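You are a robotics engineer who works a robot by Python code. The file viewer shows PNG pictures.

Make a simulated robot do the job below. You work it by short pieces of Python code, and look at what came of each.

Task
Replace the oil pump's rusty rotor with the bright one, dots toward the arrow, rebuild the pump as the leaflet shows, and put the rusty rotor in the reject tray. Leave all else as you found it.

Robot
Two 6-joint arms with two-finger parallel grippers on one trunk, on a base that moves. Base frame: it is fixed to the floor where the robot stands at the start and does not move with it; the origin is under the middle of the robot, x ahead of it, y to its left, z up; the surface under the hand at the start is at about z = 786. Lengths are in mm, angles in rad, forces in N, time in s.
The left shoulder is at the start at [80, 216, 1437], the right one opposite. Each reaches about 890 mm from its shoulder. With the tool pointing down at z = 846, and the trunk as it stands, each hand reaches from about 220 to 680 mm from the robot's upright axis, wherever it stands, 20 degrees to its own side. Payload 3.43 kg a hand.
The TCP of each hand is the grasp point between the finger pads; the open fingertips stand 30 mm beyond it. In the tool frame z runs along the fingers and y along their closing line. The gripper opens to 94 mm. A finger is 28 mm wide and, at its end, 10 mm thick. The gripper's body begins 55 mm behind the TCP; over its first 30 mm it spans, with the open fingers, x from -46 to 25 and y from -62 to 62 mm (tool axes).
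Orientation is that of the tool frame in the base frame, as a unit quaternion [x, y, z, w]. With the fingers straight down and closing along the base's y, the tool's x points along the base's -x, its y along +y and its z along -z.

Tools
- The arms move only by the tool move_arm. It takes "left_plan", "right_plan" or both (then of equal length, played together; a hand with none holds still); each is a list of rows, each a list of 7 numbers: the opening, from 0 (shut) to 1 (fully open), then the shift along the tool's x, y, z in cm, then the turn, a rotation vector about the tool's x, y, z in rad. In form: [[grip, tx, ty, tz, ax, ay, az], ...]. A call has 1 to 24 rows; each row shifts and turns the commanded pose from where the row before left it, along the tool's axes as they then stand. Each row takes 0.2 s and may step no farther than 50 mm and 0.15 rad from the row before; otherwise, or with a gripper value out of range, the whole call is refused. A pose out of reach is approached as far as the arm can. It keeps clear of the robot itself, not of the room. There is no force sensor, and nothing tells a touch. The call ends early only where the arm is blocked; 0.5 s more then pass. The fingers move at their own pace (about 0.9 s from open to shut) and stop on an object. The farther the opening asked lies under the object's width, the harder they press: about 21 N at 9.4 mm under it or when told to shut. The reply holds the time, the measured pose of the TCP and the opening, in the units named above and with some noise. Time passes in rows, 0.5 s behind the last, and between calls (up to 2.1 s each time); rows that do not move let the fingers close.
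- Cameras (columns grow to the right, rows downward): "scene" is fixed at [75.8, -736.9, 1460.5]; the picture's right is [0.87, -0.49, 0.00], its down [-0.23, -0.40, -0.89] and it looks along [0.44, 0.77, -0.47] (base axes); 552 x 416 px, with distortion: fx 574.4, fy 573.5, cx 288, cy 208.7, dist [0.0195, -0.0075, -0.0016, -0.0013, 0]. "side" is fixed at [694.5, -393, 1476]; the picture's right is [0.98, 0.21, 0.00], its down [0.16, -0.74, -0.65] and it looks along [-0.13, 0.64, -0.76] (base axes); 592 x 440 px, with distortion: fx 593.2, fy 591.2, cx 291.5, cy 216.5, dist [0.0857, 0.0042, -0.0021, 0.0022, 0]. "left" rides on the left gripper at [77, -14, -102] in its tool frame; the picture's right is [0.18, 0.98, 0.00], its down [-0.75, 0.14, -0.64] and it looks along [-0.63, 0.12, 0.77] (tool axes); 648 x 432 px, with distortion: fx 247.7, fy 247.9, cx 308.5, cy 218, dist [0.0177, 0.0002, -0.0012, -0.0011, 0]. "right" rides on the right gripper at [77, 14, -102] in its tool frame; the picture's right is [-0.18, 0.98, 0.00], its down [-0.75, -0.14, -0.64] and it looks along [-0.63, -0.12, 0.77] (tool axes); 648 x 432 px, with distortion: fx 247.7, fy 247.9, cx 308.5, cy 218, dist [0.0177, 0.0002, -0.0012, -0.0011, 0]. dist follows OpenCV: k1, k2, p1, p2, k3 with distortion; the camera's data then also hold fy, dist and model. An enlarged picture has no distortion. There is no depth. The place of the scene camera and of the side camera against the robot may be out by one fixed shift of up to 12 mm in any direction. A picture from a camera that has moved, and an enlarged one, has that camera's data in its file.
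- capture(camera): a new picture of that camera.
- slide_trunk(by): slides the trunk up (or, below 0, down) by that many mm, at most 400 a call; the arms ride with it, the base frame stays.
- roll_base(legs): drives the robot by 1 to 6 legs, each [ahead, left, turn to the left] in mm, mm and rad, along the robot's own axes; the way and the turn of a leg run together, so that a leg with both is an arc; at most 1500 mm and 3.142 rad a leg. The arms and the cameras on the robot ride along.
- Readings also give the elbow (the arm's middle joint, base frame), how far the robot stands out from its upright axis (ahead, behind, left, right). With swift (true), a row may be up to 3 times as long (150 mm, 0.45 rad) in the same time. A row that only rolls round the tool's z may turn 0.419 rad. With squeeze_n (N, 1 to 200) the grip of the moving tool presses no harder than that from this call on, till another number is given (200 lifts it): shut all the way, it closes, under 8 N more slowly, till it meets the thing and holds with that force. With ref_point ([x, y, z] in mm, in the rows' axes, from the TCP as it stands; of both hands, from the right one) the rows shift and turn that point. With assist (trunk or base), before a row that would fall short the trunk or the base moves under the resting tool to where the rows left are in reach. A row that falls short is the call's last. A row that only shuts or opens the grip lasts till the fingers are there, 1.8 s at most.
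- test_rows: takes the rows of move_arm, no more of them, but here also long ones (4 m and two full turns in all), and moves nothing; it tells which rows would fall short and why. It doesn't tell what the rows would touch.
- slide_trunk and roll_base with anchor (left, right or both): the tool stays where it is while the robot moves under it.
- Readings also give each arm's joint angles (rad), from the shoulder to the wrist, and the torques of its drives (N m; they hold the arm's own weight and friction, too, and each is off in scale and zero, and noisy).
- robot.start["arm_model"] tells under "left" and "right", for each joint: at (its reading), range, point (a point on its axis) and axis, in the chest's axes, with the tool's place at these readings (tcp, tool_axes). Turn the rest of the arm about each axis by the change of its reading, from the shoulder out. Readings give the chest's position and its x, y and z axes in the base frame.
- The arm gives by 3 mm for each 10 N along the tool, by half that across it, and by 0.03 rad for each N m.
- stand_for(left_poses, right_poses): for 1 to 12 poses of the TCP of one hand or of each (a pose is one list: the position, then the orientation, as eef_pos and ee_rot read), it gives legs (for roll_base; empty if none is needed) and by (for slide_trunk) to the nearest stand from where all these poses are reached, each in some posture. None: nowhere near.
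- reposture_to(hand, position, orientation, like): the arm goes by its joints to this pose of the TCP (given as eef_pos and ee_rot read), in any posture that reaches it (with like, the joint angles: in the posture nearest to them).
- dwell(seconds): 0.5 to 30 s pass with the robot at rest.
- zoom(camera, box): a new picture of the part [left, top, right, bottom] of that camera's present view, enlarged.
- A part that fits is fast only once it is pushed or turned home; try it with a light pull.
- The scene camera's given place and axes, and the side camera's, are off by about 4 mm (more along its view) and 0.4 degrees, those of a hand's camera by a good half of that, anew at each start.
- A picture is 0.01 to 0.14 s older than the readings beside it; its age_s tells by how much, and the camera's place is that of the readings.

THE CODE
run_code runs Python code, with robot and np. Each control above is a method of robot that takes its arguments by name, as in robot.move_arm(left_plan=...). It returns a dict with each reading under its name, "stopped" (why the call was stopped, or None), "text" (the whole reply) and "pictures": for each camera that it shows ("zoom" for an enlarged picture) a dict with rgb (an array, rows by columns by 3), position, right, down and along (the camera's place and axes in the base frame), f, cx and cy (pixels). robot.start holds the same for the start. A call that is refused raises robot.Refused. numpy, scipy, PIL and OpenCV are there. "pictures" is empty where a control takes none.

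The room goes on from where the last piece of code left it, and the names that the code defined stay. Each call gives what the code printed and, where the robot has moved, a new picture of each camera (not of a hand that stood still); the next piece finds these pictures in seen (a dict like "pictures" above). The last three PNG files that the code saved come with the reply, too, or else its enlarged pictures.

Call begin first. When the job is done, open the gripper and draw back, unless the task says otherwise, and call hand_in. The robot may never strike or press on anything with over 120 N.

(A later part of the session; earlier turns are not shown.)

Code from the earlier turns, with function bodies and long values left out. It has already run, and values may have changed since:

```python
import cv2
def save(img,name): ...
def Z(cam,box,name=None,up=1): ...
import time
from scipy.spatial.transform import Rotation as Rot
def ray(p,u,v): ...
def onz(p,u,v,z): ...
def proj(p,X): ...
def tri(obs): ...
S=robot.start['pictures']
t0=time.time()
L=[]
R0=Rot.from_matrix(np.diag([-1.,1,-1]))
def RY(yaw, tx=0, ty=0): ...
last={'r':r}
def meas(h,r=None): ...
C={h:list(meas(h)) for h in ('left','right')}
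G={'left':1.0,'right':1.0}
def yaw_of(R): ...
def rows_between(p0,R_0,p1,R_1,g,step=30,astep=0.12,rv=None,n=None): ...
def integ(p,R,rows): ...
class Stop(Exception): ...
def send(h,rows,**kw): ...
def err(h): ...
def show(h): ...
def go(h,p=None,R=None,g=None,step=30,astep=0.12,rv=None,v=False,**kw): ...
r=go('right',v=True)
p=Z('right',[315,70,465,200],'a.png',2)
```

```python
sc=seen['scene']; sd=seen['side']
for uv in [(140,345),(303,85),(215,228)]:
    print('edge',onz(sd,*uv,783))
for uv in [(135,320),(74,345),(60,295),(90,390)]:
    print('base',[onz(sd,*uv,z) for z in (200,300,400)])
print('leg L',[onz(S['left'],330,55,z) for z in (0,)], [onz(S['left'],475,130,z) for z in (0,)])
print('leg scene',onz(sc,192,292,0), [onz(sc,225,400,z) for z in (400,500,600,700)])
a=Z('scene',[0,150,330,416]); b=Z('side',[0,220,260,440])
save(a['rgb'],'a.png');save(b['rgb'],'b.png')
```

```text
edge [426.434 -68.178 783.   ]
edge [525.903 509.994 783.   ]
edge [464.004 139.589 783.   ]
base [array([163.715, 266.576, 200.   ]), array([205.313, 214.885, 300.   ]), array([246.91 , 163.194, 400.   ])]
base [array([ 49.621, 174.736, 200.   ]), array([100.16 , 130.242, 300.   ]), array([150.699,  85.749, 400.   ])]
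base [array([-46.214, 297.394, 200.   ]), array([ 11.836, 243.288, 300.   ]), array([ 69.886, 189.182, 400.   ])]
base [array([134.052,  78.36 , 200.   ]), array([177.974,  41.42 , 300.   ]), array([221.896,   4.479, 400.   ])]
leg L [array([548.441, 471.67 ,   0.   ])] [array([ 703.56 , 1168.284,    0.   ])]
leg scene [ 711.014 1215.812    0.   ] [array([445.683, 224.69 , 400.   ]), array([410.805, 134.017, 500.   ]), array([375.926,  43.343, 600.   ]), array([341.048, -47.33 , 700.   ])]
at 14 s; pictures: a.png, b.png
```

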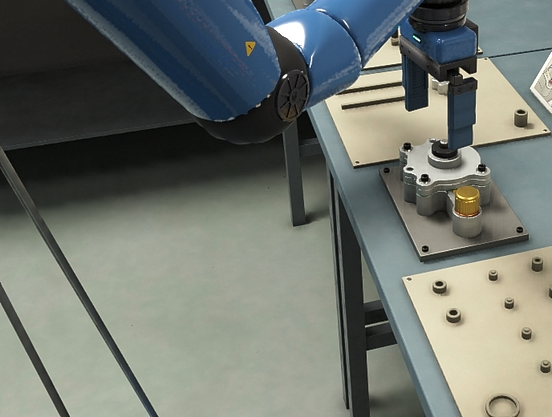

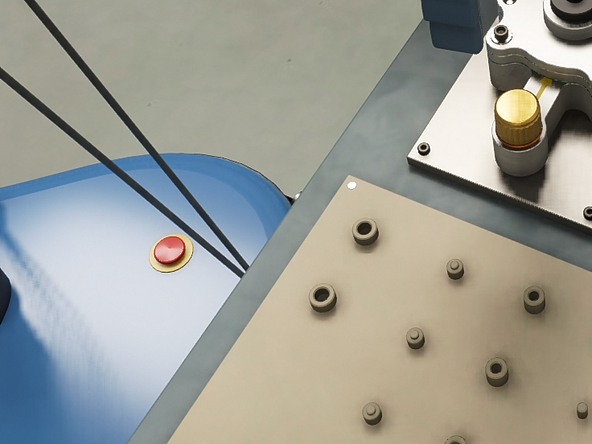

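```python
go('right',[480,-60,960],RY(0))
go('left',[510,310,980],RY(0),v=True)
r=robot.roll_base(legs=[[60,150,0]]); last['r']=r; print(r['text'])
last['r']=r=robot.dwell(seconds=2); show('left'); show('right'); print(r['chest position'],r['chest axes'],r['robot x, y, heading'])
```

```text
left p [509.5 308.5 981.1] yaw 0.000 e [-0.5 -1.5  1.1] a [0.002 0.002 0.   ] w 93.9 q [0.213, 0.271, 0.0, 1.696, -0.002, -1.967, -0.215] tq [0.22, 11.35, -0.25, 6.6, 0.19, 0.08, 0.06]
clock: 18.8
left_eef_pos: [571.2, 457.2, 980.1]
left_ee_rot: [0.001, 1.0, -0.001, -0.001]
left_grip_width: 93.9
left_joint angles: [0.215, 0.271, 0.0, 1.696, 0.0, -1.969, -0.215]
left_joint torques: [0.05, 12.34, -0.32, 6.22, 0.18, -0.02, 0.03]
left_elbow: [275.7, 392.3, 1096.5]
right_eef_pos: [540.2, 88.0, 959.9]
right_ee_rot: [0.0, 1.0, 0.0, 0.001]
right_grip_width: 94.1
right_joint angles: [-0.372, 0.225, 0.0, 1.696, -0.002, -1.92, 0.368]
right_joint torques: [0.72, 12.37, 0.08, 5.92, 0.06, -0.23, -0.17]
right_elbow: [246.7, -23.9, 1091.0]
trunk travel left (down, up): [-768.0, 72.0]
robot x, y, heading: [59.1, 148.3, -0.001]
stands out: [556.0, 393.0, 372.0, 352.0]
chest position: [61.1, 150.2, 1436.5]
chest axes: [[1.0, -0.0029, -0.0006], [0.0029, 1.0, -0.0009], [0.0006, 0.0009, 1.0]]
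left p [571.6 456.7 980.3] yaw -0.002 e [ 61.6 146.7   0.3] a [ 0.     0.    -0.002] w 93.9 q [0.215, 0.271, 0.0, 1.696, 0.0, -1.969, -0.215] tq [0.23, 12.17, -0.39, 6.38, 0.11, 0.03, 0.01]
right p [539.2  87.  960.9] yaw -0.000 e [ 59.2 147.    0.9] a [ 0.    -0.002  0.   ] w 94.1 q [-0.372, 0.225, 0.0, 1.696, -0.002, -1.92, 0.368] tq [0.77, 12.15, 0.06, 6.14, 0.11, -0.17, -0.16]
[60.6, 149.2, 1437.0] [[1.0, -0.0031, -0.0002], [0.0031, 1.0, 0.0], [0.0002, 0.0, 1.0]] [59.0, 147.9, -0.001]
at 21 s; pictures: scene, right, left, side
```

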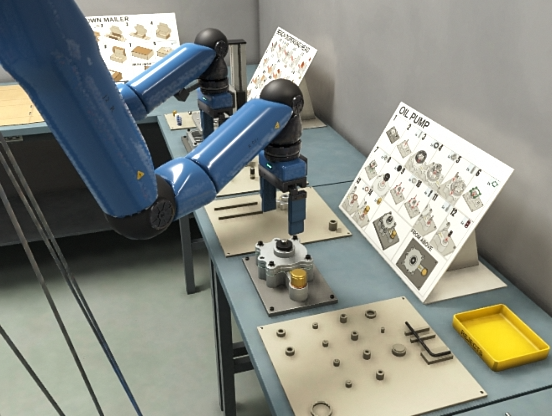

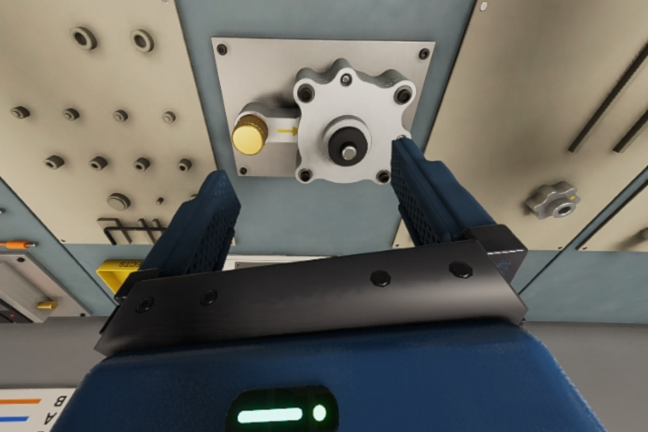

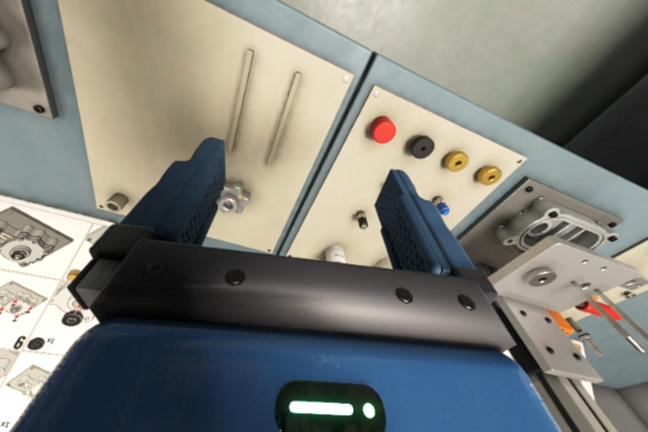

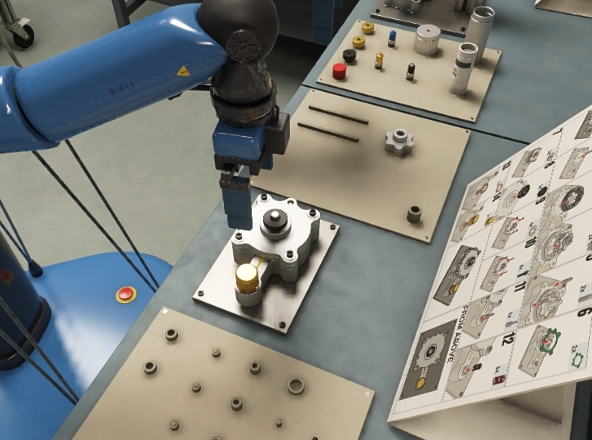

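```python
for h in C: C[h]=list(meas(h))
C['left'][1]=RY(-0.002); C['right'][1]=RY(0)
def zoom_at(cam,X,half_mm=None,k=None,full=None):
    # enlarged picture centred on base point X
    p=full or robot.capture(camera=cam)['pictures'][cam]
    H,W=p['rgb'].shape[:2]
    u,v=proj(p,X)[0]
    if k is None:
        d=(np.array(X)-p['position'])@p['along']
        k=min(6,H/2/(half_mm*p['f']/d))
    w,h=W/k/2,H/k/2
    u=np.clip(u,w,W-w); v=np.clip(v,h,H-h)
    q=robot.zoom(camera=cam,box=[int(round(u-w)),int(round(v-h)),int(round(u+w)),int(round(v+h))])['pictures']['zoom']
    q=dict(q); q['cam']=cam
    if cam in C: q['tcp']=meas(cam); q['w']=last['r'][cam+'_grip_width']
    return q
def settle(t=1.0):
    last['r']=robot.dwell(seconds=t); return last['r']
PC=np.array([561,127,845.])
VR=[]
for yaw,dx,dz in [(0,0,945),(-0.8,0,935),(-1.6,10,950),(-0.8,-25,965),(0.0,30,925),(0.8,0,945),(1.6,0,930),(2.4,0,950),(3.0,10,940),(1.6,-30,960)]:
    R=RY(yaw); P=PC+R.apply([-dx,0,0]); P[2]=dz
    go('right',P,R,rv=[0,0,-(yaw-(VR[-1]['yaw'] if VR else 0))]); settle(); 
    q=zoom_at('right',PC,k=2.7); q['yaw']=yaw; VR.append(q); show('right')
def sheet(ims,cols,name,scale=1):
    h=max(i.shape[0] for i in ims); w=max(i.shape[1] for i in ims); rows=(len(ims)+cols-1)//cols
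    o=np.zeros((h*rows,w*cols,3),np.uint8)
    for n,i in enumerate(ims): o[n//cols*h:n//cols*h+i.shape[0],n%cols*w:n%cols*w+i.shape[1]]=i
    if scale!=1: o=cv2.resize(o,None,fx=scale,fy=scale,interpolation=cv2.INTER_AREA if scale<1 else cv2.INTER_CUBIC)
    save(o,name)
sheet([q['rgb'] for q in VR],3,'a.png',0.6)
```

```text
right p [562.5 126.6 944.5] yaw -0.000 e [ 1.5 -0.4 -0.5] a [ 0.    -0.002  0.   ] w 94.1 q [-0.435, 0.318, 0.0, 1.517, -0.002, -1.833, 0.433] tq [0.74, 13.59, 0.04, 6.28, 0.11, -0.14, -0.17]
right p [562.4 127.7 934.9] yaw -0.799 e [ 1.4  0.7 -0.1] a [-0.004  0.002  0.001] w 94.1 q [-0.435, 0.314, 0.0, 1.489, -0.002, -1.805, 1.23] tq [0.7, 13.53, 0.07, 6.23, 0.14, -0.12, -0.17]
right p [560.8 116.4 950. ] yaw -1.599 e [ 0.092 -0.604  0.   ] a [-0.001 -0.004  0.001] w 94.1 q [-0.415, 0.304, 0.0, 1.55, -0.002, -1.852, 2.009] tq [0.79, 13.62, -0.03, 6.22, 0.14, -0.14, -0.16]
right p [545.4 143.3 964.8] yaw -0.801 e [ 1.818 -1.634 -0.2  ] a [ 0.001 -0.007 -0.001] w 94.1 q [-0.483, 0.302, 0.0, 1.602, -0.002, -1.897, 1.283] tq [0.77, 13.26, 0.1, 6.26, 0.13, -0.13, -0.17]
right p [591.7 125.9 925.3] yaw 0.000 e [ 0.7 -1.1  0.3] a [-0.006 -0.004  0.   ] w 94.1 q [-0.414, 0.387, 0.0, 1.347, -0.007, -1.733, 0.41] tq [0.74, 14.69, 0.08, 6.23, 0.12, -0.15, -0.15]
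right p [561.8 126.9 944.3] yaw 0.797 e [ 0.8 -0.1 -0.7] a [ 0.002 -0.004 -0.003] w 94.1 q [-0.435, 0.314, 0.0, 1.52, -0.002, -1.831, -0.367] tq [0.75, 13.53, -0.03, 6.22, 0.11, -0.16, -0.15]
right p [561.8 126.7 928.8] yaw 1.599 e [ 0.8 -0.3 -1.2] a [-0.003 -0.003 -0.001] w 94.1 q [-0.433, 0.307, 0.0, 1.48, -0.002, -1.784, -1.169] tq [0.76, 13.43, 0.04, 6.27, 0.1, -0.15, -0.17]
right p [561.5 125.8 951.2] yaw 2.399 e [ 0.5 -1.2  1.2] a [ 0.    -0.004 -0.001] w 94.1 q [-0.431, 0.314, 0.0, 1.534, 0.0, -1.847, -1.969] tq [0.74, 13.63, -0.02, 6.26, 0.07, -0.11, -0.16]
right p [553.1 127.4 939.1] yaw 2.997 e [ 2.    -1.011 -0.9  ] a [-0.    -0.    -0.003] w 94.1 q [-0.445, 0.291, 0.0, 1.538, 0.0, -1.829, -2.557] tq [0.74, 13.32, 0.05, 6.17, 0.09, -0.1, -0.15]
right p [561.5  95.7 961.6] yaw 1.602 e [-0.376 -1.313  1.6  ] a [-0.    -0.     0.002] w 94.1 q [-0.372, 0.291, 0.0, 1.602, 0.0, -1.894, -1.232] tq [0.8, 13.21, 0.0, 6.17, 0.09, -0.16, -0.16]
at 48 s; pictures: scene, right, side, a.png
```

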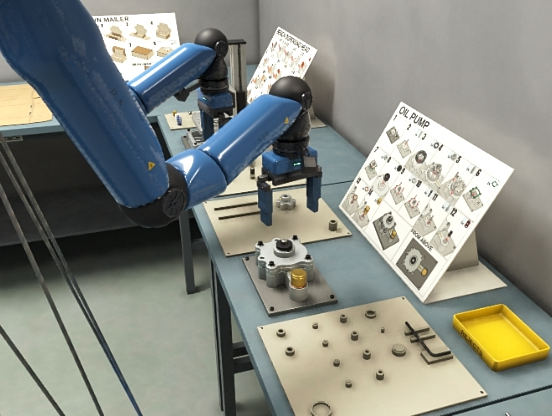

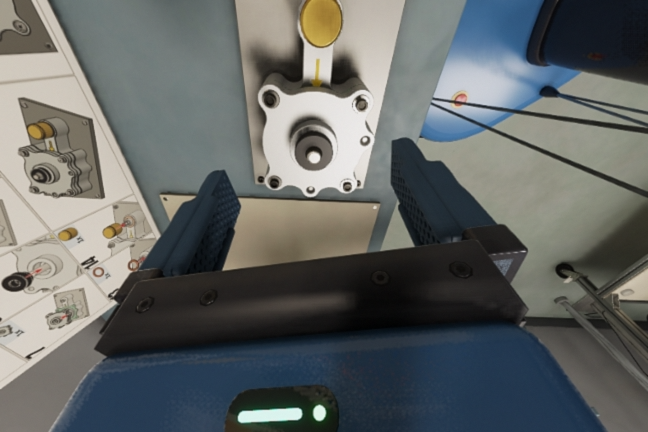

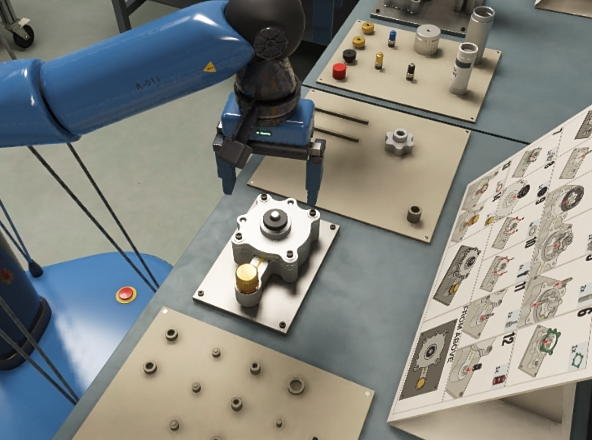

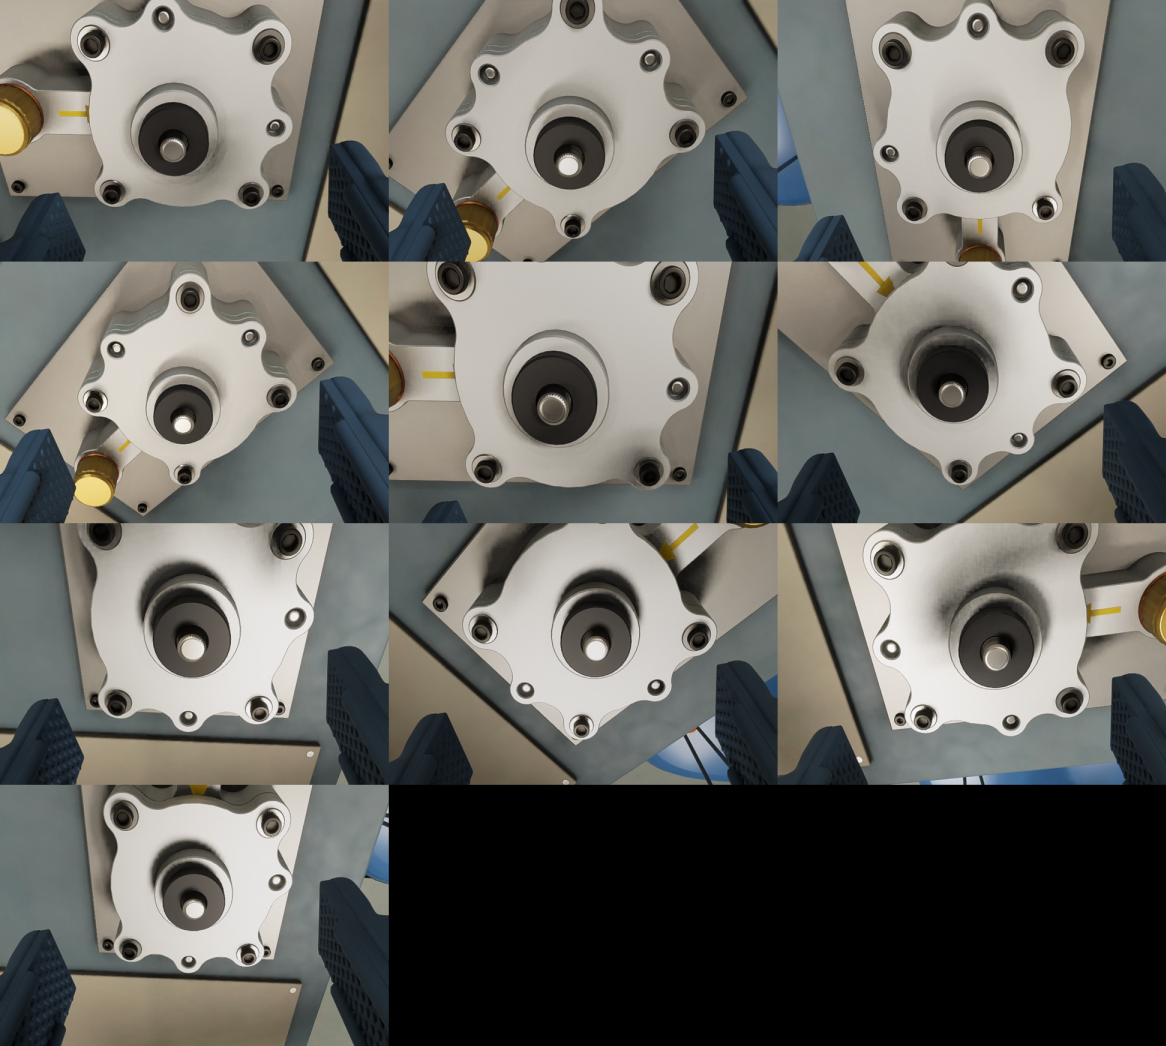

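```python
from scipy.optimize import least_squares
from scipy.ndimage import map_coordinates, gaussian_filter, gaussian_filter1d
o=lambda i,u,v:(VR[i],(u-388.8*(i%3))/0.6,(v-261.6*(i//3))/0.6)
pts=dict(A=[o(0,93,45),o(2,913,211),o(9,272,826)],B=[o(0,269,49),o(2,893,53),o(9,248,957)],C=[o(0,251,196),o(2,1062,51),o(9,130,951)],D=[o(0,112,194),o(2,1045,210),o(9,123,818)],
 shaft=[o(0,173,150),o(2,979,167),o(9,195,909)],d1=[o(0,163,18),o(2,890,152),o(9,277,881)],d2=[o(0,275,127),o(2,978,25),o(9,188,962)])
P0={}
for k,v in pts.items():
    P0[k],e=tri(v); print(k,P0[k],np.round(e,1))
# nominal mount
def camR(p):
    M=np.stack([p['right'],p['down'],p['along']],1); return Rot.from_matrix(M)
ms=[(q['tcp'][1].inv()*camR(q)) for q in VR]
MR={'right':Rot.concatenate(ms).mean()}
MP={'right':np.mean([(camR(q)*MR['right'].inv()).inv().apply(q['position']-q['tcp'][0]) for q in VR],0)}
print(MR['right'].as_matrix().T,MP['right'],np.std([(camR(q)*MR['right'].inv()).inv().apply(q['position']-q['tcp'][0]) for q in VR],0))
print(repr(VR[1]['right']),VR[1]['right'].tolist())
def ortho(p,c,half,res=0.1,z=None):
    n=int(2*half/res); xs=(np.arange(n)-n/2+0.5)*res
    # picture up = +x, picture left = +y
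    X=np.stack([c[0]-xs[:,None]+0*xs[None,:],c[1]-xs[None,:]+0*xs[:,None],np.full((n,n),c[2])],-1)
    uv=proj(p,X.reshape(-1,3)).reshape(n,n,2).astype(np.float32)
    return cv2.remap(p['rgb'],uv[...,0],uv[...,1],cv2.INTER_CUBIC)
sheet([ortho(q,[560,125,P0['d1'][2]],65,0.33) for q in VR[:9]],3,'a.png')
```

```text
A [515.485  86.825 837.444] [1.1 1.  1.7]
B [532.291 166.682 837.788] [1.4 1.  1.3]
C [608.381 150.88  837.043] [1.5 1.2 1.7]
D [591.99   70.882 837.295] [1.1 0.9 1.5]
shaft [561.278 115.377 862.939] [1.5 1.2 2. ]
d1 [512.098 120.677 830.037] [1.  1.2 1.7]
d2 [572.437 168.283 831.514] [1.1 1.2 1.2]
[[-0.185  0.983  0.   ]
 [-0.754 -0.142 -0.642]
 [-0.631 -0.119  0.767]] [  76.979   14.348 -102.493] [0.811 0.996 1.114]
array([ 0.833,  0.553, -0.005]) [0.8328, 0.5535, -0.0047]
at 48 s; pictures: a.png
```

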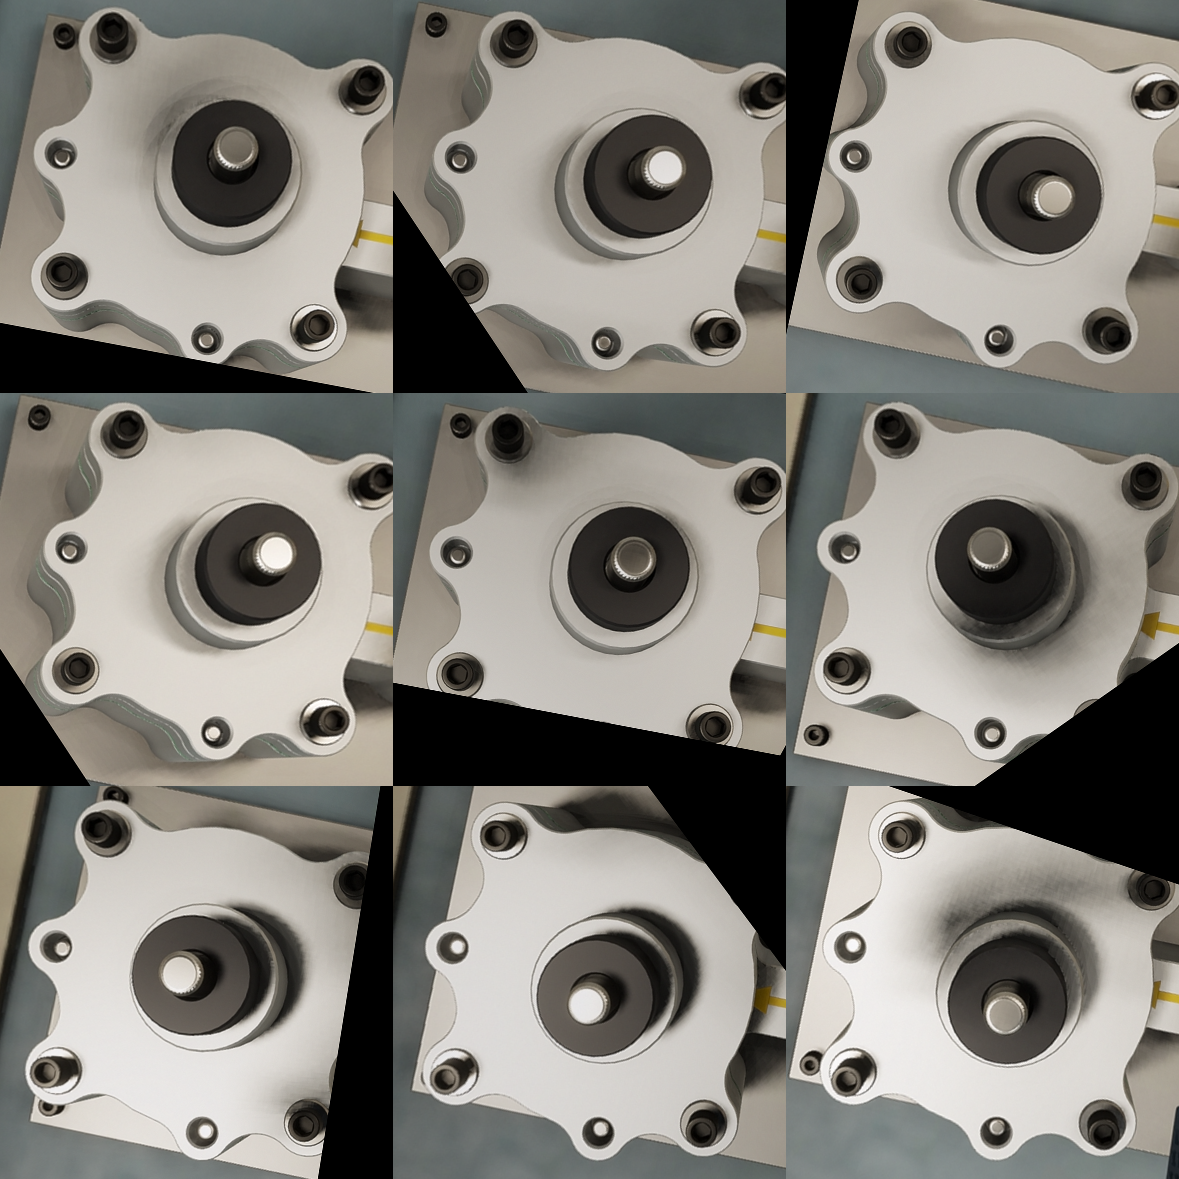

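```python
for q in VR:
    Rt=camR(q)*MR['right'].inv()
    print(q['yaw'],Rt.inv().apply(q['position']-q['tcp'][0]),q['tcp'][1].inv().apply(q['position']-q['tcp'][0]),(Rt*q['tcp'][1].inv()).as_rotvec()*1000,q['age_s'])
for i in range(4):
    r=settle(0.5); p=robot.capture(camera='right')['pictures']['right']
    print(r['right_eef_pos'],r['right_ee_rot'],p['position'],p['along'].tolist(),p['right'].tolist())
r=go('right'); p=r['pictures']['right'];print(r['right_eef_pos'],r['right_ee_rot'],p['position'],p['along'].tolist(),p['right'].tolist())
```

```text
0 [  76.87    15.101 -103.985] [  76.892   15.2   -103.954] [-1.071 -0.186  0.162] 0.038
-0.8 [  76.555   12.218 -102.755] [  76.532   12.276 -102.765] [-0.632  1.125  0.906] 0.025
-1.6 [  75.304   15.494 -101.459] [  75.216   15.407 -101.537] [ 0.94  -0.432  0.606] 0.046
-0.8 [  76.802   12.919 -103.145] [  76.801   13.055 -103.129] [-0.911  0.956 -0.001] 0.05
0.0 [  78.08    15.145 -101.646] [  77.994   15.191 -101.706] [-0.202  0.797 -0.335] 0.02
0.8 [  76.847   13.999 -103.469] [  76.824   13.862 -103.505] [0.579 0.978 0.303] 0.024
1.6 [  77.75    15.06  -102.897] [  77.993   15.017 -102.719] [ 2.452  1.087 -0.788] 0.028
2.4 [  77.229   14.27  -101.341] [  77.392   14.273 -101.216] [ 0.611  1.845 -1.079] 0.049
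3.0 [  76.29    14.741 -103.724] [  76.373   14.477 -103.7  ] [-0.456  0.48   2.751] 0.039
1.6 [  78.066   14.529 -100.507] [  77.779   14.727 -100.7  ] [-2.48  -0.09  -2.525] 0.038
[561.5, 95.7, 961.7] [0.718, -0.696, 0.0, 0.0] [ 549.2   17.5 1062.3] [0.1006, 0.6321, -0.7684] [-0.9877, 0.1566, -0.0006]
[561.5, 95.7, 961.6] [0.718, -0.696, 0.0, 0.0] [ 549.2   17.5 1062.3] [0.1007, 0.632, -0.7684] [-0.9877, 0.1566, -0.0006]
[561.5, 95.7, 961.6] [0.718, -0.696, 0.0, 0.0] [ 549.2   17.5 1062.3] [0.1006, 0.6321, -0.7684] [-0.9877, 0.1566, -0.0006]
[561.5, 95.7, 961.6] [0.718, -0.696, 0.0, 0.0] [ 549.2   17.5 1062.3] [0.1006, 0.6321, -0.7684] [-0.9877, 0.1566, -0.0006]
Traceback (most recent call last):
  File "code12", line 8, in <module>
    r=go('right'); p=r['pictures']['right'];print(r['right_eef_pos'],r['right_ee_rot'],p['position'],p['along'].tolist(),p['right'].tolist())
                     ~~~~~~~~~~~~~^^^^^^^^^
KeyError: 'right'
at 51 s; pictures: scene, side
```

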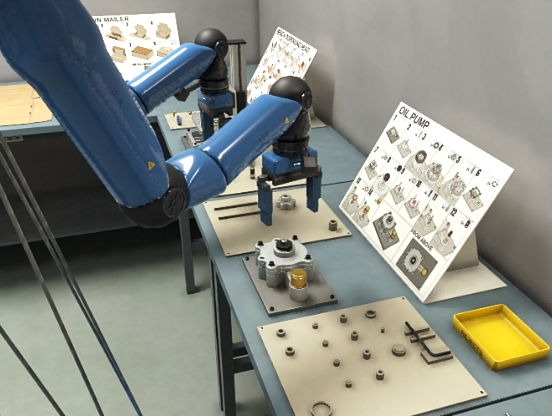

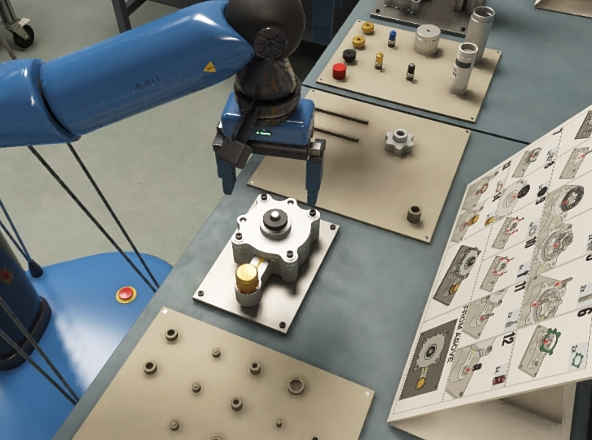

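```python
def circ(c,r,th): return np.stack([c[0]+r*np.cos(th),c[1]+r*np.sin(th),np.full(len(th),c[2])],1)
def gray(p):
    if 'g' not in p:
        a=p['rgb'].astype(float); p['g']=gaussian_filter(np.sqrt(a.mean(2)+8)*16,0.8)
    return p['g']
def edges(p,X,Xn,S,pol=0,thr=1.5,img=None):
    # X points on a 3D curve, Xn the same shifted outward; returns idx, edge px, normals, strength
    g=gray(p) if img is None else img
    uv=proj(p,X); n=proj(p,Xn)-uv
    t=np.gradient(uv,axis=0); t/=np.linalg.norm(t,axis=1)[:,None]+1e-9
    nn=np.stack([t[:,1],-t[:,0]],1); nn*=np.sign((nn*n).sum(1))[:,None]
    s=np.arange(-S-1,S+1.01,0.5)
    Q=uv[:,None]+nn[:,None]*s[None,:,None]
    pr=map_coordinates(g,[Q[...,1],Q[...,0]],order=1,mode='nearest')
    d=np.gradient(pr,0.5,axis=1); d=np.abs(d) if pol==0 else d*pol
    k=d[:,2:-2].argmax(1)+2; i=np.arange(len(k))
    a,b,c=d[i,k-1],d[i,k],d[i,k+1]
    off=np.clip(0.5*(a-c)/(a-2*b+c-1e-9),-1,1)
    e=uv+nn*(s[k]+off*0.5)[:,None]
    H,W=g.shape
    ok=(b>thr)&(b>=a)&(b>=c)&(uv[:,0]>S+2)&(uv[:,0]<W-S-3)&(uv[:,1]>S+2)&(uv[:,1]<H-S-3)
    return np.where(ok)[0],e[ok],nn[ok],b[ok]
def hough(p,c,r,pol=0,rng=3,res=0.2,rr=(0,),th=None):
    g=gray(p); gy,gx=np.gradient(g)
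    th=np.linspace(0,2*np.pi,72,endpoint=False) if th is None else th
    best=(-1e9,)
    ds=np.arange(-rng,rng+1e-6,res); D=np.stack(np.meshgrid(ds,ds),-1).reshape(-1,2); D=np.c_[D,np.zeros(len(D))]
    for dr in rr:
        X=circ(c,r+dr,th); uv=proj(p,X); n=proj(p,circ(c,r+dr+0.1,th))-uv
        t=proj(p,circ(c,r+dr,th+0.01))-uv; nn=np.stack([t[:,1],-t[:,0]],1); nn/=np.linalg.norm(nn,axis=1)[:,None]; nn*=np.sign((nn*n).sum(1))[:,None]
        U=proj(p,(X[None]+D[:,None]).reshape(-1,3))
        a=map_coordinates(gx,[U[:,1],U[:,0]],order=1).reshape(len(D),-1)*nn[:,0]+map_coordinates(gy,[U[:,1],U[:,0]],order=1).reshape(len(D),-1)*nn[:,1]
        a=np.abs(a) if pol==0 else a*pol
        sc=(np.sign(a)*np.sqrt(np.abs(a))).mean(1); k=sc.argmax()
        if sc[k]>best[0]: best=(sc[k],np.array(c)+D[k],r+dr)
    return best
def draw(p,curves,up=2,col=(255,0,0)):
    im=cv2.resize(p['rgb'],None,fx=up,fy=up,interpolation=cv2.INTER_CUBIC).copy()
    for X in curves:
        uv=(proj(p,X)+0.5)*up-0.5
        for u,v in uv:
            if 0<=u<im.shape[1]-1 and 0<=v<im.shape[0]-1: im[int(round(v)),int(round(u))]=col
    return im
TH=np.linspace(0,2*np.pi,90,endpoint=False)
feat=dict(d1=([512.1,120.7,831],4.8,1),d2=([572.4,168.3,831],4.8,1),seal=([561.3,115.4,852],17,1),
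  **{'w'+k:([P0[k][0],P0[k][1],832.5],7.3,0) for k in 'ABCD'})
for k,(c,r,pol) in feat.items():
    print(k)
    for i in (0,2,3,7,9):
        b=hough(VR[i],c,r,pol,rng=3.5,res=0.25,rr=np.arange(-1.5,1.6,0.25)); print('  ',i,round(b[0],2),b[1],round(b[2],2))
```

```text
d1
   0 4.56 [512.85 121.95 831.  ] 4.8
   2 5.41 [512.85 119.95 831.  ] 4.8
   3 5.45 [512.6  118.95 831.  ] 4.8
   7 5.79 [510.85 121.95 831.  ] 5.05
   9 5.33 [510.6  120.95 831.  ] 5.05
d2
   0 5.05 [573.4  169.55 831.  ] 4.8
   2 4.6 [573.15 167.3  831.  ] 4.8
   3 5.11 [573.15 166.55 831.  ] 4.8
   7 5.43 [571.65 169.8  831.  ] 5.3
   9 5.36 [570.9 167.8 831. ] 4.8
seal
   0 4.01 [562.05 116.15 852.  ] 18.5
   2 4.29 [562.3 114.9 852. ] 18.25
   3 3.72 [562.05 114.4  852.  ] 18.5
   7 3.79 [560.3 116.9 852. ] 17.75
   9 3.43 [560.3  116.15 852.  ] 17.5
wA
   0 4.36 [515.985  87.325 832.5  ] 7.3
   2 4.94 [516.235  85.325 832.5  ] 7.8
   3 4.5 [514.985  84.075 832.5  ] 6.05
   7 5.33 [514.485  87.075 832.5  ] 7.8
   9 4.24 [513.235  85.575 832.5  ] 6.05
wB
   0 5.2 [533.041 168.182 832.5  ] 7.8
   2 5.1 [533.041 165.932 832.5  ] 7.8
   3 4.68 [532.791 165.182 832.5  ] 7.8
   7 3.99 [531.041 168.432 832.5  ] 8.05
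   9 4.07 [531.041 166.682 832.5  ] 7.8
wC
   0 4.32 [610.381 152.38  832.5  ] 7.8
   2 4.51 [609.881 149.88  832.5  ] 7.8
   3 4.82 [609.881 149.38  832.5  ] 7.8
   7 4.34 [608.381 152.38  832.5  ] 7.8
   9 4.67 [607.381 150.88  832.5  ] 7.8
wD
   0 4.1 [593.49   70.882 832.5  ] 7.8
   2 4.3 [591.74   69.132 832.5  ] 6.05
   3 4.25 [593.99   67.382 832.5  ] 5.8
   7 0.5 [590.24   72.882 832.5  ] 5.8
   9 4.71 [590.49   70.382 832.5  ] 7.55
at 51 s; pictures: none, as the robot has not moved
```

```python
def toolpose(p,h=None):
    h=h or p['cam']
    Rt=camR(p)*MR[h].inv(); return np.array(p['position'])-Rt.apply(MP[h]),Rt
def withpose(p,pos,Rc):
    q=dict(p); M=Rc.as_matrix(); q['position']=np.array(pos); q['right'],q['down'],q['along']=M[:,0],M[:,1],M[:,2]; return q
def corr(p,he,dv=np.zeros(6),h=None):
    # he: mount correction in tool axes (mm, mrad); dv: pose offset in base axes about the TCP
    h=h or p['cam']
    t,Rt=toolpose(p,h); t=t+dv[:3]; Rt=Rot.from_rotvec(dv[3:]/1000)*Rt
    return withpose(p,t+Rt.apply(MP[h]+he[:3]),Rt*Rot.from_rotvec(he[3:]/1000)*MR[h])
for q in VR: gray(q)
feat=dict(d1=([512.1,120.7,831],4.9,1),d2=([572.4,168.3,831],4.9,1),**{'w'+k:([P0[k][0],P0[k][1],832.5],7.8,0) for k in 'ABCD'})
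obs=[]
for k,(c,r,pol) in feat.items():
    for i,q in enumerate(VR):
        uv=proj(q,c)[0]
        if not(25<uv[0]<623 and 25<uv[1]<411): continue
        b=hough(q,c,r,pol,rng=3.5,res=0.125); obs.append((k,i,proj(q,b[1])[0],b[0]))
names=list(feat)
def res(x,sig):
    he=x[:6]; F=x[6:6+3*len(names)].reshape(-1,3); dv=x[6+3*len(names):].reshape(-1,6)
    Q=[corr(q,he,dv[i]) for i,q in enumerate(VR)]
    r=[(proj(Q[i],F[names.index(k)])[0]-uv)/0.5 for k,i,uv,s in obs]
    return np.r_[np.ravel(r),he/np.array([3,3,3,5,5,5.]),(dv/sig).ravel()]
x0=np.r_[np.zeros(6),np.ravel([feat[k][0] for k in names]),np.zeros(6*len(VR))]
for sig in ([.01]*6,[.7,.7,.7,1,1,1]):
    s=least_squares(res,x0,args=(np.array(sig),),loss='soft_l1')
    x=s.x; rr=s.fun[:2*len(obs)]*0.5
    print('he',x[:6],'med px',np.median(abs(rr)),'rms',rr.std()); print(x[6:24].reshape(-1,3))
dv=x[24:].reshape(-1,6)
for i,q in enumerate(VR): print(dv[i],'tcp-cam',q['tcp'][0]-toolpose(q)[0])
```

```text
he [-3.382 -2.131 -2.365 -6.511  5.354  2.764] med px 1.3508273472361054 rms 2.411300850726303
[[513.765 121.432 842.805]
 [571.706 166.549 842.235]
 [516.702  87.588 842.694]
 [533.16  165.311 844.084]
 [606.789 149.892 843.852]
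 [590.166  72.524 844.157]]
he [-1.185 -0.53  -0.059  1.428 -1.199 -0.217] med px 0.15101852997121057 rms 1.036504911556992
[[513.133 120.962 838.195]
 [571.741 167.207 837.676]
 [516.428  87.198 839.589]
 [532.671 165.777 839.514]
 [607.284 150.361 839.474]
 [590.832  71.852 840.073]]
[-0.306 -0.776 -0.284 -0.125 -0.019 -0.22 ] tcp-cam [-0.106 -0.755 -1.491]
[ 0.689  0.096 -0.279  0.249 -0.088 -0.71 ] tcp-cam [ 1.228  1.789 -0.274]
[-0.611  0.572  0.664  0.153  0.329  1.564] tcp-cam [-1.104  1.707  1.028]
[ 0.278  0.942 -0.15   0.    -0.14  -0.147] tcp-cam [ 0.906  1.122 -0.646]
[ 0.568 -0.005  0.448  0.138 -0.106 -0.409] tcp-cam [ 1.098 -0.792  0.855]
[-0.209 -0.3   -0.594 -0.21   0.093  0.57 ] tcp-cam [-0.339  0.151 -0.977]
[ 0.227 -0.602 -0.05  -0.087 -0.11   0.058] tcp-cam [ 0.692  0.79  -0.403]
[-0.45  -0.675 -0.017 -0.177  0.166 -0.233] tcp-cam [-0.239  0.111  1.151]
[-0.77   0.012 -0.211 -0.076  0.156 -0.262] tcp-cam [ 0.737  0.291 -1.231]
[ 0.548  1.451  0.821  0.247 -0.224  0.455] tcp-cam [0.15  1.096 1.983]
at 51 s; pictures: none, as the robot has not moved
```

```python
spec=[(0,0,945),(-0.8,0,935),(-1.6,10,950),(-0.8,-25,965),(0.0,30,925),(0.8,0,945),(1.6,0,930),(2.4,0,950),(3.0,10,940),(1.6,-30,960)]
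for q,(yaw,dx,dz) in zip(VR,spec):
    R=RY(yaw); P=PC+R.apply([-dx,0,0]); P[2]=dz; q['cmd']=(P,R)
def corr(p,he,dv=np.zeros(6),h=None,src='cmd'):
    h=h or p['cam']
    t,Rt={'cam':lambda:toolpose(p,h),'tcp':lambda:p['tcp'],'cmd':lambda:p['cmd']}[src]()
    t=t+dv[:3]; Rt=Rot.from_rotvec(dv[3:]/1000)*Rt
    q=withpose(p,t+Rt.apply(MP[h]+he[:3]),Rt*Rot.from_rotvec(he[3:]/1000)*MR[h]); q['tool']=(t,Rt); return q
def res(x,sig,src):
    he=x[:6]; F=x[6:6+3*len(names)].reshape(-1,3); dv=x[6+3*len(names):].reshape(-1,6)
    Q=[corr(q,he,dv[i],src=src) for i,q in enumerate(VR)]
    r=[(proj(Q[i],F[names.index(k)])[0]-uv)/0.3 for k,i,uv,s in obs]
    return np.r_[np.ravel(r),he/np.array([3,3,3,5,5,5.]),(dv/sig).ravel()]
x1=x.copy()
for src in ('cmd','tcp','cam'):
    x0=x1.copy(); x0[24:]=0
    s=least_squares(res,x0,args=(np.array([.01]*6),src),loss='soft_l1')
    rr=s.fun[:2*len(obs)]*0.3
    print(src,'he',s.x[:6],'med px',np.median(abs(rr)))
s=least_squares(res,x0,args=(np.array([.4,.4,.4,2,2,2]),'cmd'),loss='soft_l1'); x=s.x
rr=s.fun[:2*len(obs)]*0.3;print('he',s.x[:6],'med px',np.median(abs(rr))); print(x[6:24].reshape(-1,3))
dv=x[24:].reshape(-1,6)
for i,q in enumerate(VR): print(dv[i],'cam rot',(toolpose(q)[1]*q['cmd'][1].inv()).as_rotvec()*1000, 'tcp rot',(q['tcp'][1]*q['cmd'][1].inv()).as_rotvec()*1000)
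```

```text
cmd he [  2.831  -0.362   0.004   1.96  -17.564  -6.614] med px 0.7661071477631936
tcp he [-2.397  2.143 22.961 -0.854  4.974 36.658] med px 0.8738004793199252
cam he [ -3.775  -2.646 -15.188  -9.701   6.855   5.544] med px 1.2870585685358833
he [-1.203 -0.44   0.218  0.045 -2.217 -0.922] med px 0.1099510071157681
[[512.249 122.324 837.892]
 [570.857 168.651 837.399]
 [515.588  88.544 839.29 ]
 [531.751 167.184 839.244]
 [606.435 151.844 839.139]
 [590.101  73.27  839.458]]
[ 0.266  0.37   0.521  0.53  -1.544  0.123] cam rot [-1.071 -2.186  0.163] tcp rot [ 0. -2.  0.]
[-0.297 -0.104 -0.085  0.551  4.542  0.208] cam rot [-4.317  2.682  1.631] tcp rot [-3.685  1.558  0.723]
[-0.101 -0.078 -0.18   0.381  0.628  4.036] cam rot [-0.535 -4.655  1.521] tcp rot [-1.476 -4.222  0.917]
[ 0.254 -0.232  0.177 -1.805 -2.79  -1.47 ] cam rot [ 0.436 -6.128 -1.118] tcp rot [ 1.347 -7.083 -1.119]
[-0.652  0.154 -0.096  0.413  0.136 -0.07 ] cam rot [-6.203 -3.202 -0.332] tcp rot [-6. -4.  0.]
[ 0.414  0.389 -0.175  1.162  0.059 -0.589] cam rot [ 2.135 -2.704 -3.042] tcp rot [ 1.557 -3.683 -3.343]
[ 0.067 -0.539 -0.597 -1.467 -0.492 -0.004] cam rot [-0.336 -1.78  -1.707] tcp rot [-2.787 -2.87  -0.917]
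[ 0.206 -0.228  0.019 -0.798 -0.263 -1.186] cam rot [ 1.022 -2.607 -2.306] tcp rot [ 0.415 -4.452 -1.225]
[-0.087  0.397  0.088  0.515  0.374 -0.126] cam rot [-0.457  0.479  0.16 ] tcp rot [-0.   -0.   -2.59]
[-0.246 -0.081  0.319 -0.117  0.184  1.155] cam rot [-2.48  -0.087 -0.614] tcp rot [-0.    -0.     1.911]
at 51 s; pictures: none, as the robot has not moved
```

```python
HE={'right':x[:6].copy()}
def unwrap_yaw(h): return YW[h]
YW={'right':1.6,'left':-0.002}
def mv(h,p=None,yaw=None,g=None,step=30,astep=0.12,v=False,**kw):
    yaw=YW[h] if yaw is None else yaw
    cur=C[h][1]; tilt=(RY(YW[h]).inv()*cur).magnitude()
    if tilt>1e-4 and abs(yaw-YW[h])<2.8: rv=None
    else: rv=[0,0,-(yaw-YW[h])]
    YW[h]=yaw
    return go(h,p,RY(yaw),g,step,astep,rv,v,**kw)
def look(cam,X,half=None,k=None):
    q=zoom_at(cam,X,half,k); gray(q)
    if cam in C:
        q['cmd']=(C[cam][0].copy(),C[cam][1]); q['raw']={a:q[a] for a in ('position','right','down','along')}
        q['camtool']=toolpose(q)
        # blend: position from command, camera and TCP readings
        Rm=Rot.concatenate([q['cmd'][1],q['camtool'][1],q['tcp'][1]]).mean()
        if cam in HE:
            q2=corr(q,HE[cam],np.r_[0,0,0,(Rm*q['cmd'][1].inv()).as_rotvec()*1000-RB[cam]]); return q2
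    return q
RB={'right':np.mean([(Rot.concatenate([q['cmd'][1],toolpose(q)[1],q['tcp'][1]]).mean()*q['cmd'][1].inv()).as_rotvec()*1000 for q in VR],0)}
print(RB)
KC=np.array([655,-175,797.])
VK=[]
mv('right',[560,0,950],0.8)
for yaw,P in [(0.8,[630,-190,905]),(-0.2,[640,-170,905]),(-1.2,[640,-160,905])]:
    mv('right',P,yaw); settle(); show('right'); VK.append(look('right',KC,k=2.5))
sheet([q['rgb'] for q in VK],2,'a.png')
```

```text
{'right': array([-0.748, -1.565, -0.376])}
right p [ 630.5 -189.7  907.7] yaw 0.801 e [0.5 0.3 2.7] a [-0.002 -0.001  0.001] w 94.1 q [0.241, 0.435, 0.0, 1.216, -0.002, -1.646, -1.047] tq [0.75, 15.33, 0.01, 6.3, 0.08, -0.15, -0.15]
right p [ 640.4 -170.9  906.9] yaw -0.200 e [ 0.4 -0.9  1.9] a [ 0.  0. -0.] w 94.1 q [0.201, 0.454, 0.0, 1.189, 0.0, -1.641, -0.005] tq [0.82, 15.87, 0.0, 6.22, 0.11, -0.19, -0.17]
right p [ 642.2 -160.2  906.5] yaw -1.201 e [ 2.2 -0.2  1.5] a [-0.003  0.002 -0.001] w 94.1 q [0.18, 0.449, 0.0, 1.194, -0.003, -1.644, 1.018] tq [0.71, 15.59, 0.02, 6.27, 0.1, -0.14, -0.17]
at 62 s; pictures: scene, right, side, a.png
```

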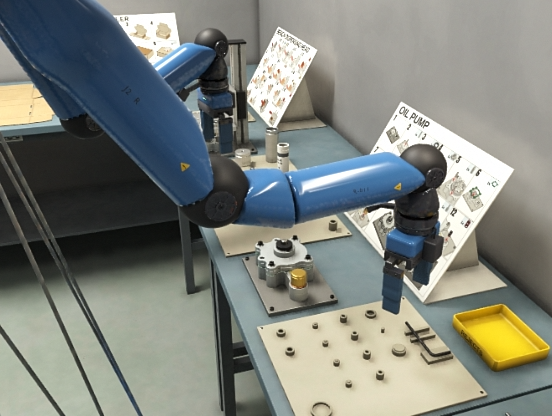

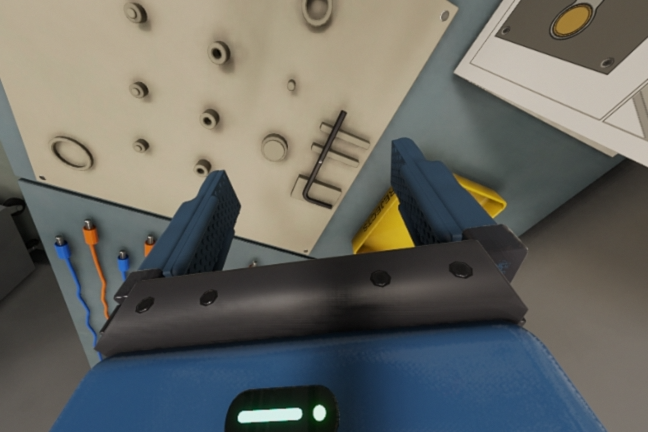

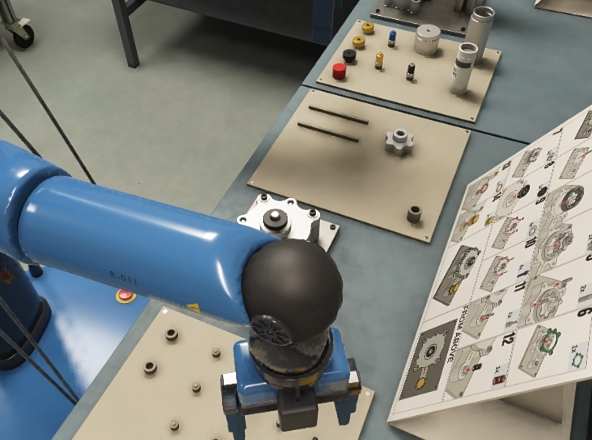

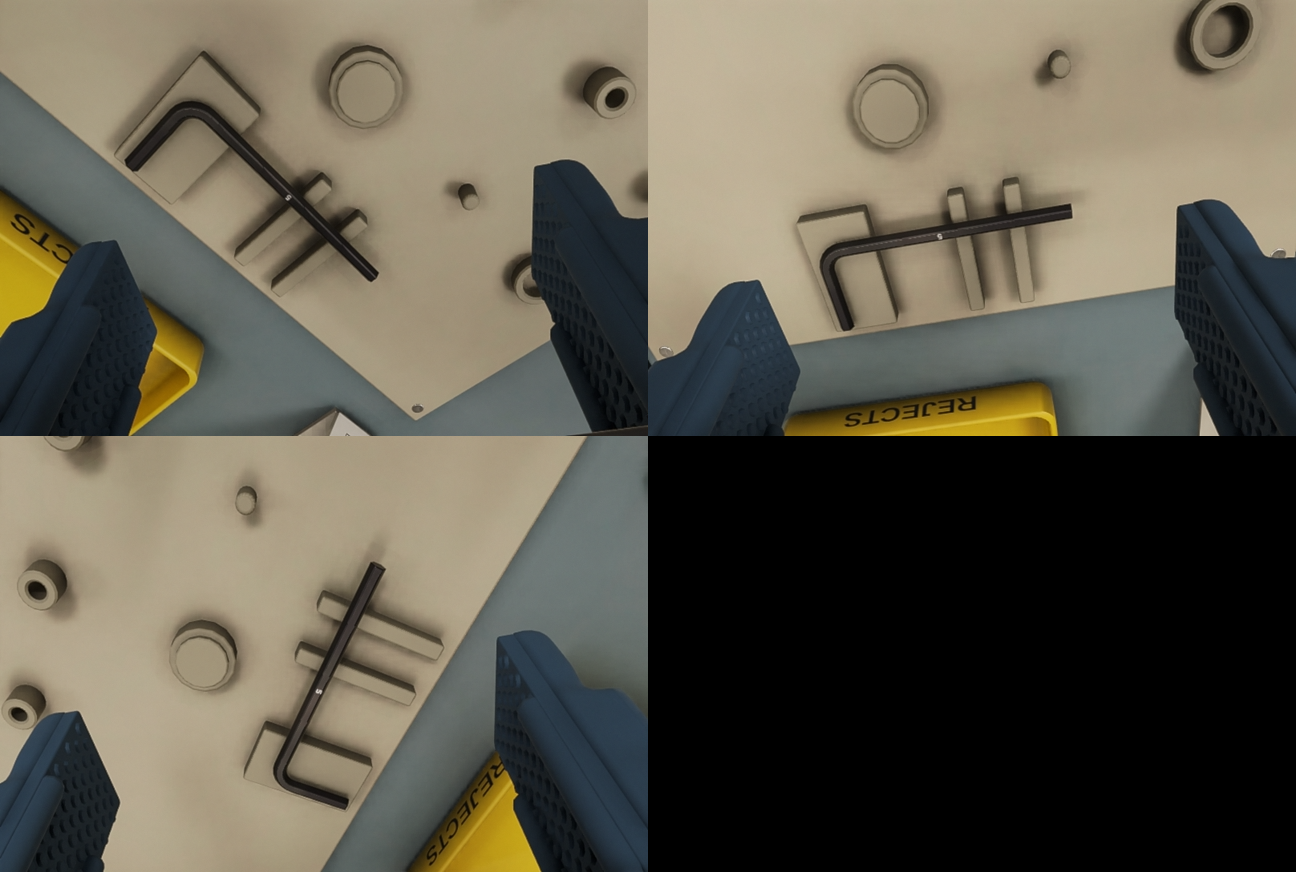

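```python
o=lambda i,u,v:(VK[i],u-648*(i%2),v-436*(i//2))
for k,v in dict(longend=[o(0,374,277),o(1,1071,211),o(2,377,566)],five=[o(0,288,197),o(1,940,236),o(2,319,691)],shortend=[o(0,130,165),o(1,848,328),o(2,347,804)],
  disc=[o(0,363,94),o(1,889,112),o(2,201,661)],rail1=[o(0,277,292),o(1,1026,300),o(2,438,652)],blockc=[o(0,174,202),o(1,897,321),o(2,372,766)]).items():
    print(k,*tri(v))
VS=[]
SC=np.array([560,-125,797.])
for yaw,P in [(-1.0,[560,-120,925]),(0,[565,-125,925]),(1.0,[560,-120,925]),(2.2,[555,-120,925])]:
    mv('right',P,yaw); settle(); show('right'); VS.append(look('right',SC,k=1.9))
sheet([ortho(q,[560,-125,800],130,0.45) for q in VS],2,'a.png')
```

```text
longend [ 665.133 -141.941  796.83 ] [0.16111354694262697, 0.35519548642890414, 0.33646505728157916]
five [ 656.116 -188.422  797.659] [0.2290459542346066, 0.5449621027416103, 0.47534800739181704]
shortend [ 679.876 -239.883  794.434] [0.4074774431543224, 0.5468272880563616, 0.5522497628760986]
disc [ 612.465 -187.122  793.702] [0.5082320450264621, 0.3210934234433315, 0.4012011988323286]
rail1 [ 695.969 -168.289  792.387] [0.095579840781435, 0.07898528433251505, 0.14475002358445882]
blockc [ 685.736 -220.802  791.436] [0.8136878835807693, 0.44682561870009024, 0.685926792180935]
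right p [ 560.8 -119.9  927. ] yaw -1.006 e [0.8 0.1 2. ] a [ 0.001  0.002 -0.006] w 94.1 q [0.124, 0.197, 0.0, 1.627, -0.002, -1.824, 0.876] tq [0.79, 11.79, 0.11, 6.2, 0.12, -0.15, -0.16]
right p [ 564.8 -125.   926.6] yaw -0.002 e [-0.2  0.   1.6] a [ 0.     0.    -0.002] w 94.1 q [0.131, 0.213, 0.0, 1.604, -0.002, -1.817, -0.133] tq [0.83, 11.87, 0.02, 6.22, 0.1, -0.14, -0.15]
right p [ 560.2 -119.9  926.6] yaw 1.002 e [0.2 0.1 1.6] a [-0.002  0.004  0.002] w 94.1 q [0.122, 0.197, 0.0, 1.623, -0.003, -1.824, -1.126] tq [0.84, 11.85, 0.03, 6.27, 0.09, -0.16, -0.16]
right p [ 556.5 -120.3  927.1] yaw 2.199 e [ 1.5 -0.3  2.1] a [-0.004  0.002 -0.001] w 94.1 q [0.122, 0.185, 0.0, 1.642, -0.002, -1.829, -2.325] tq [0.74, 11.42, 0.04, 6.28, 0.1, -0.13, -0.17]
at 74 s; pictures: scene, right, side, a.png
```

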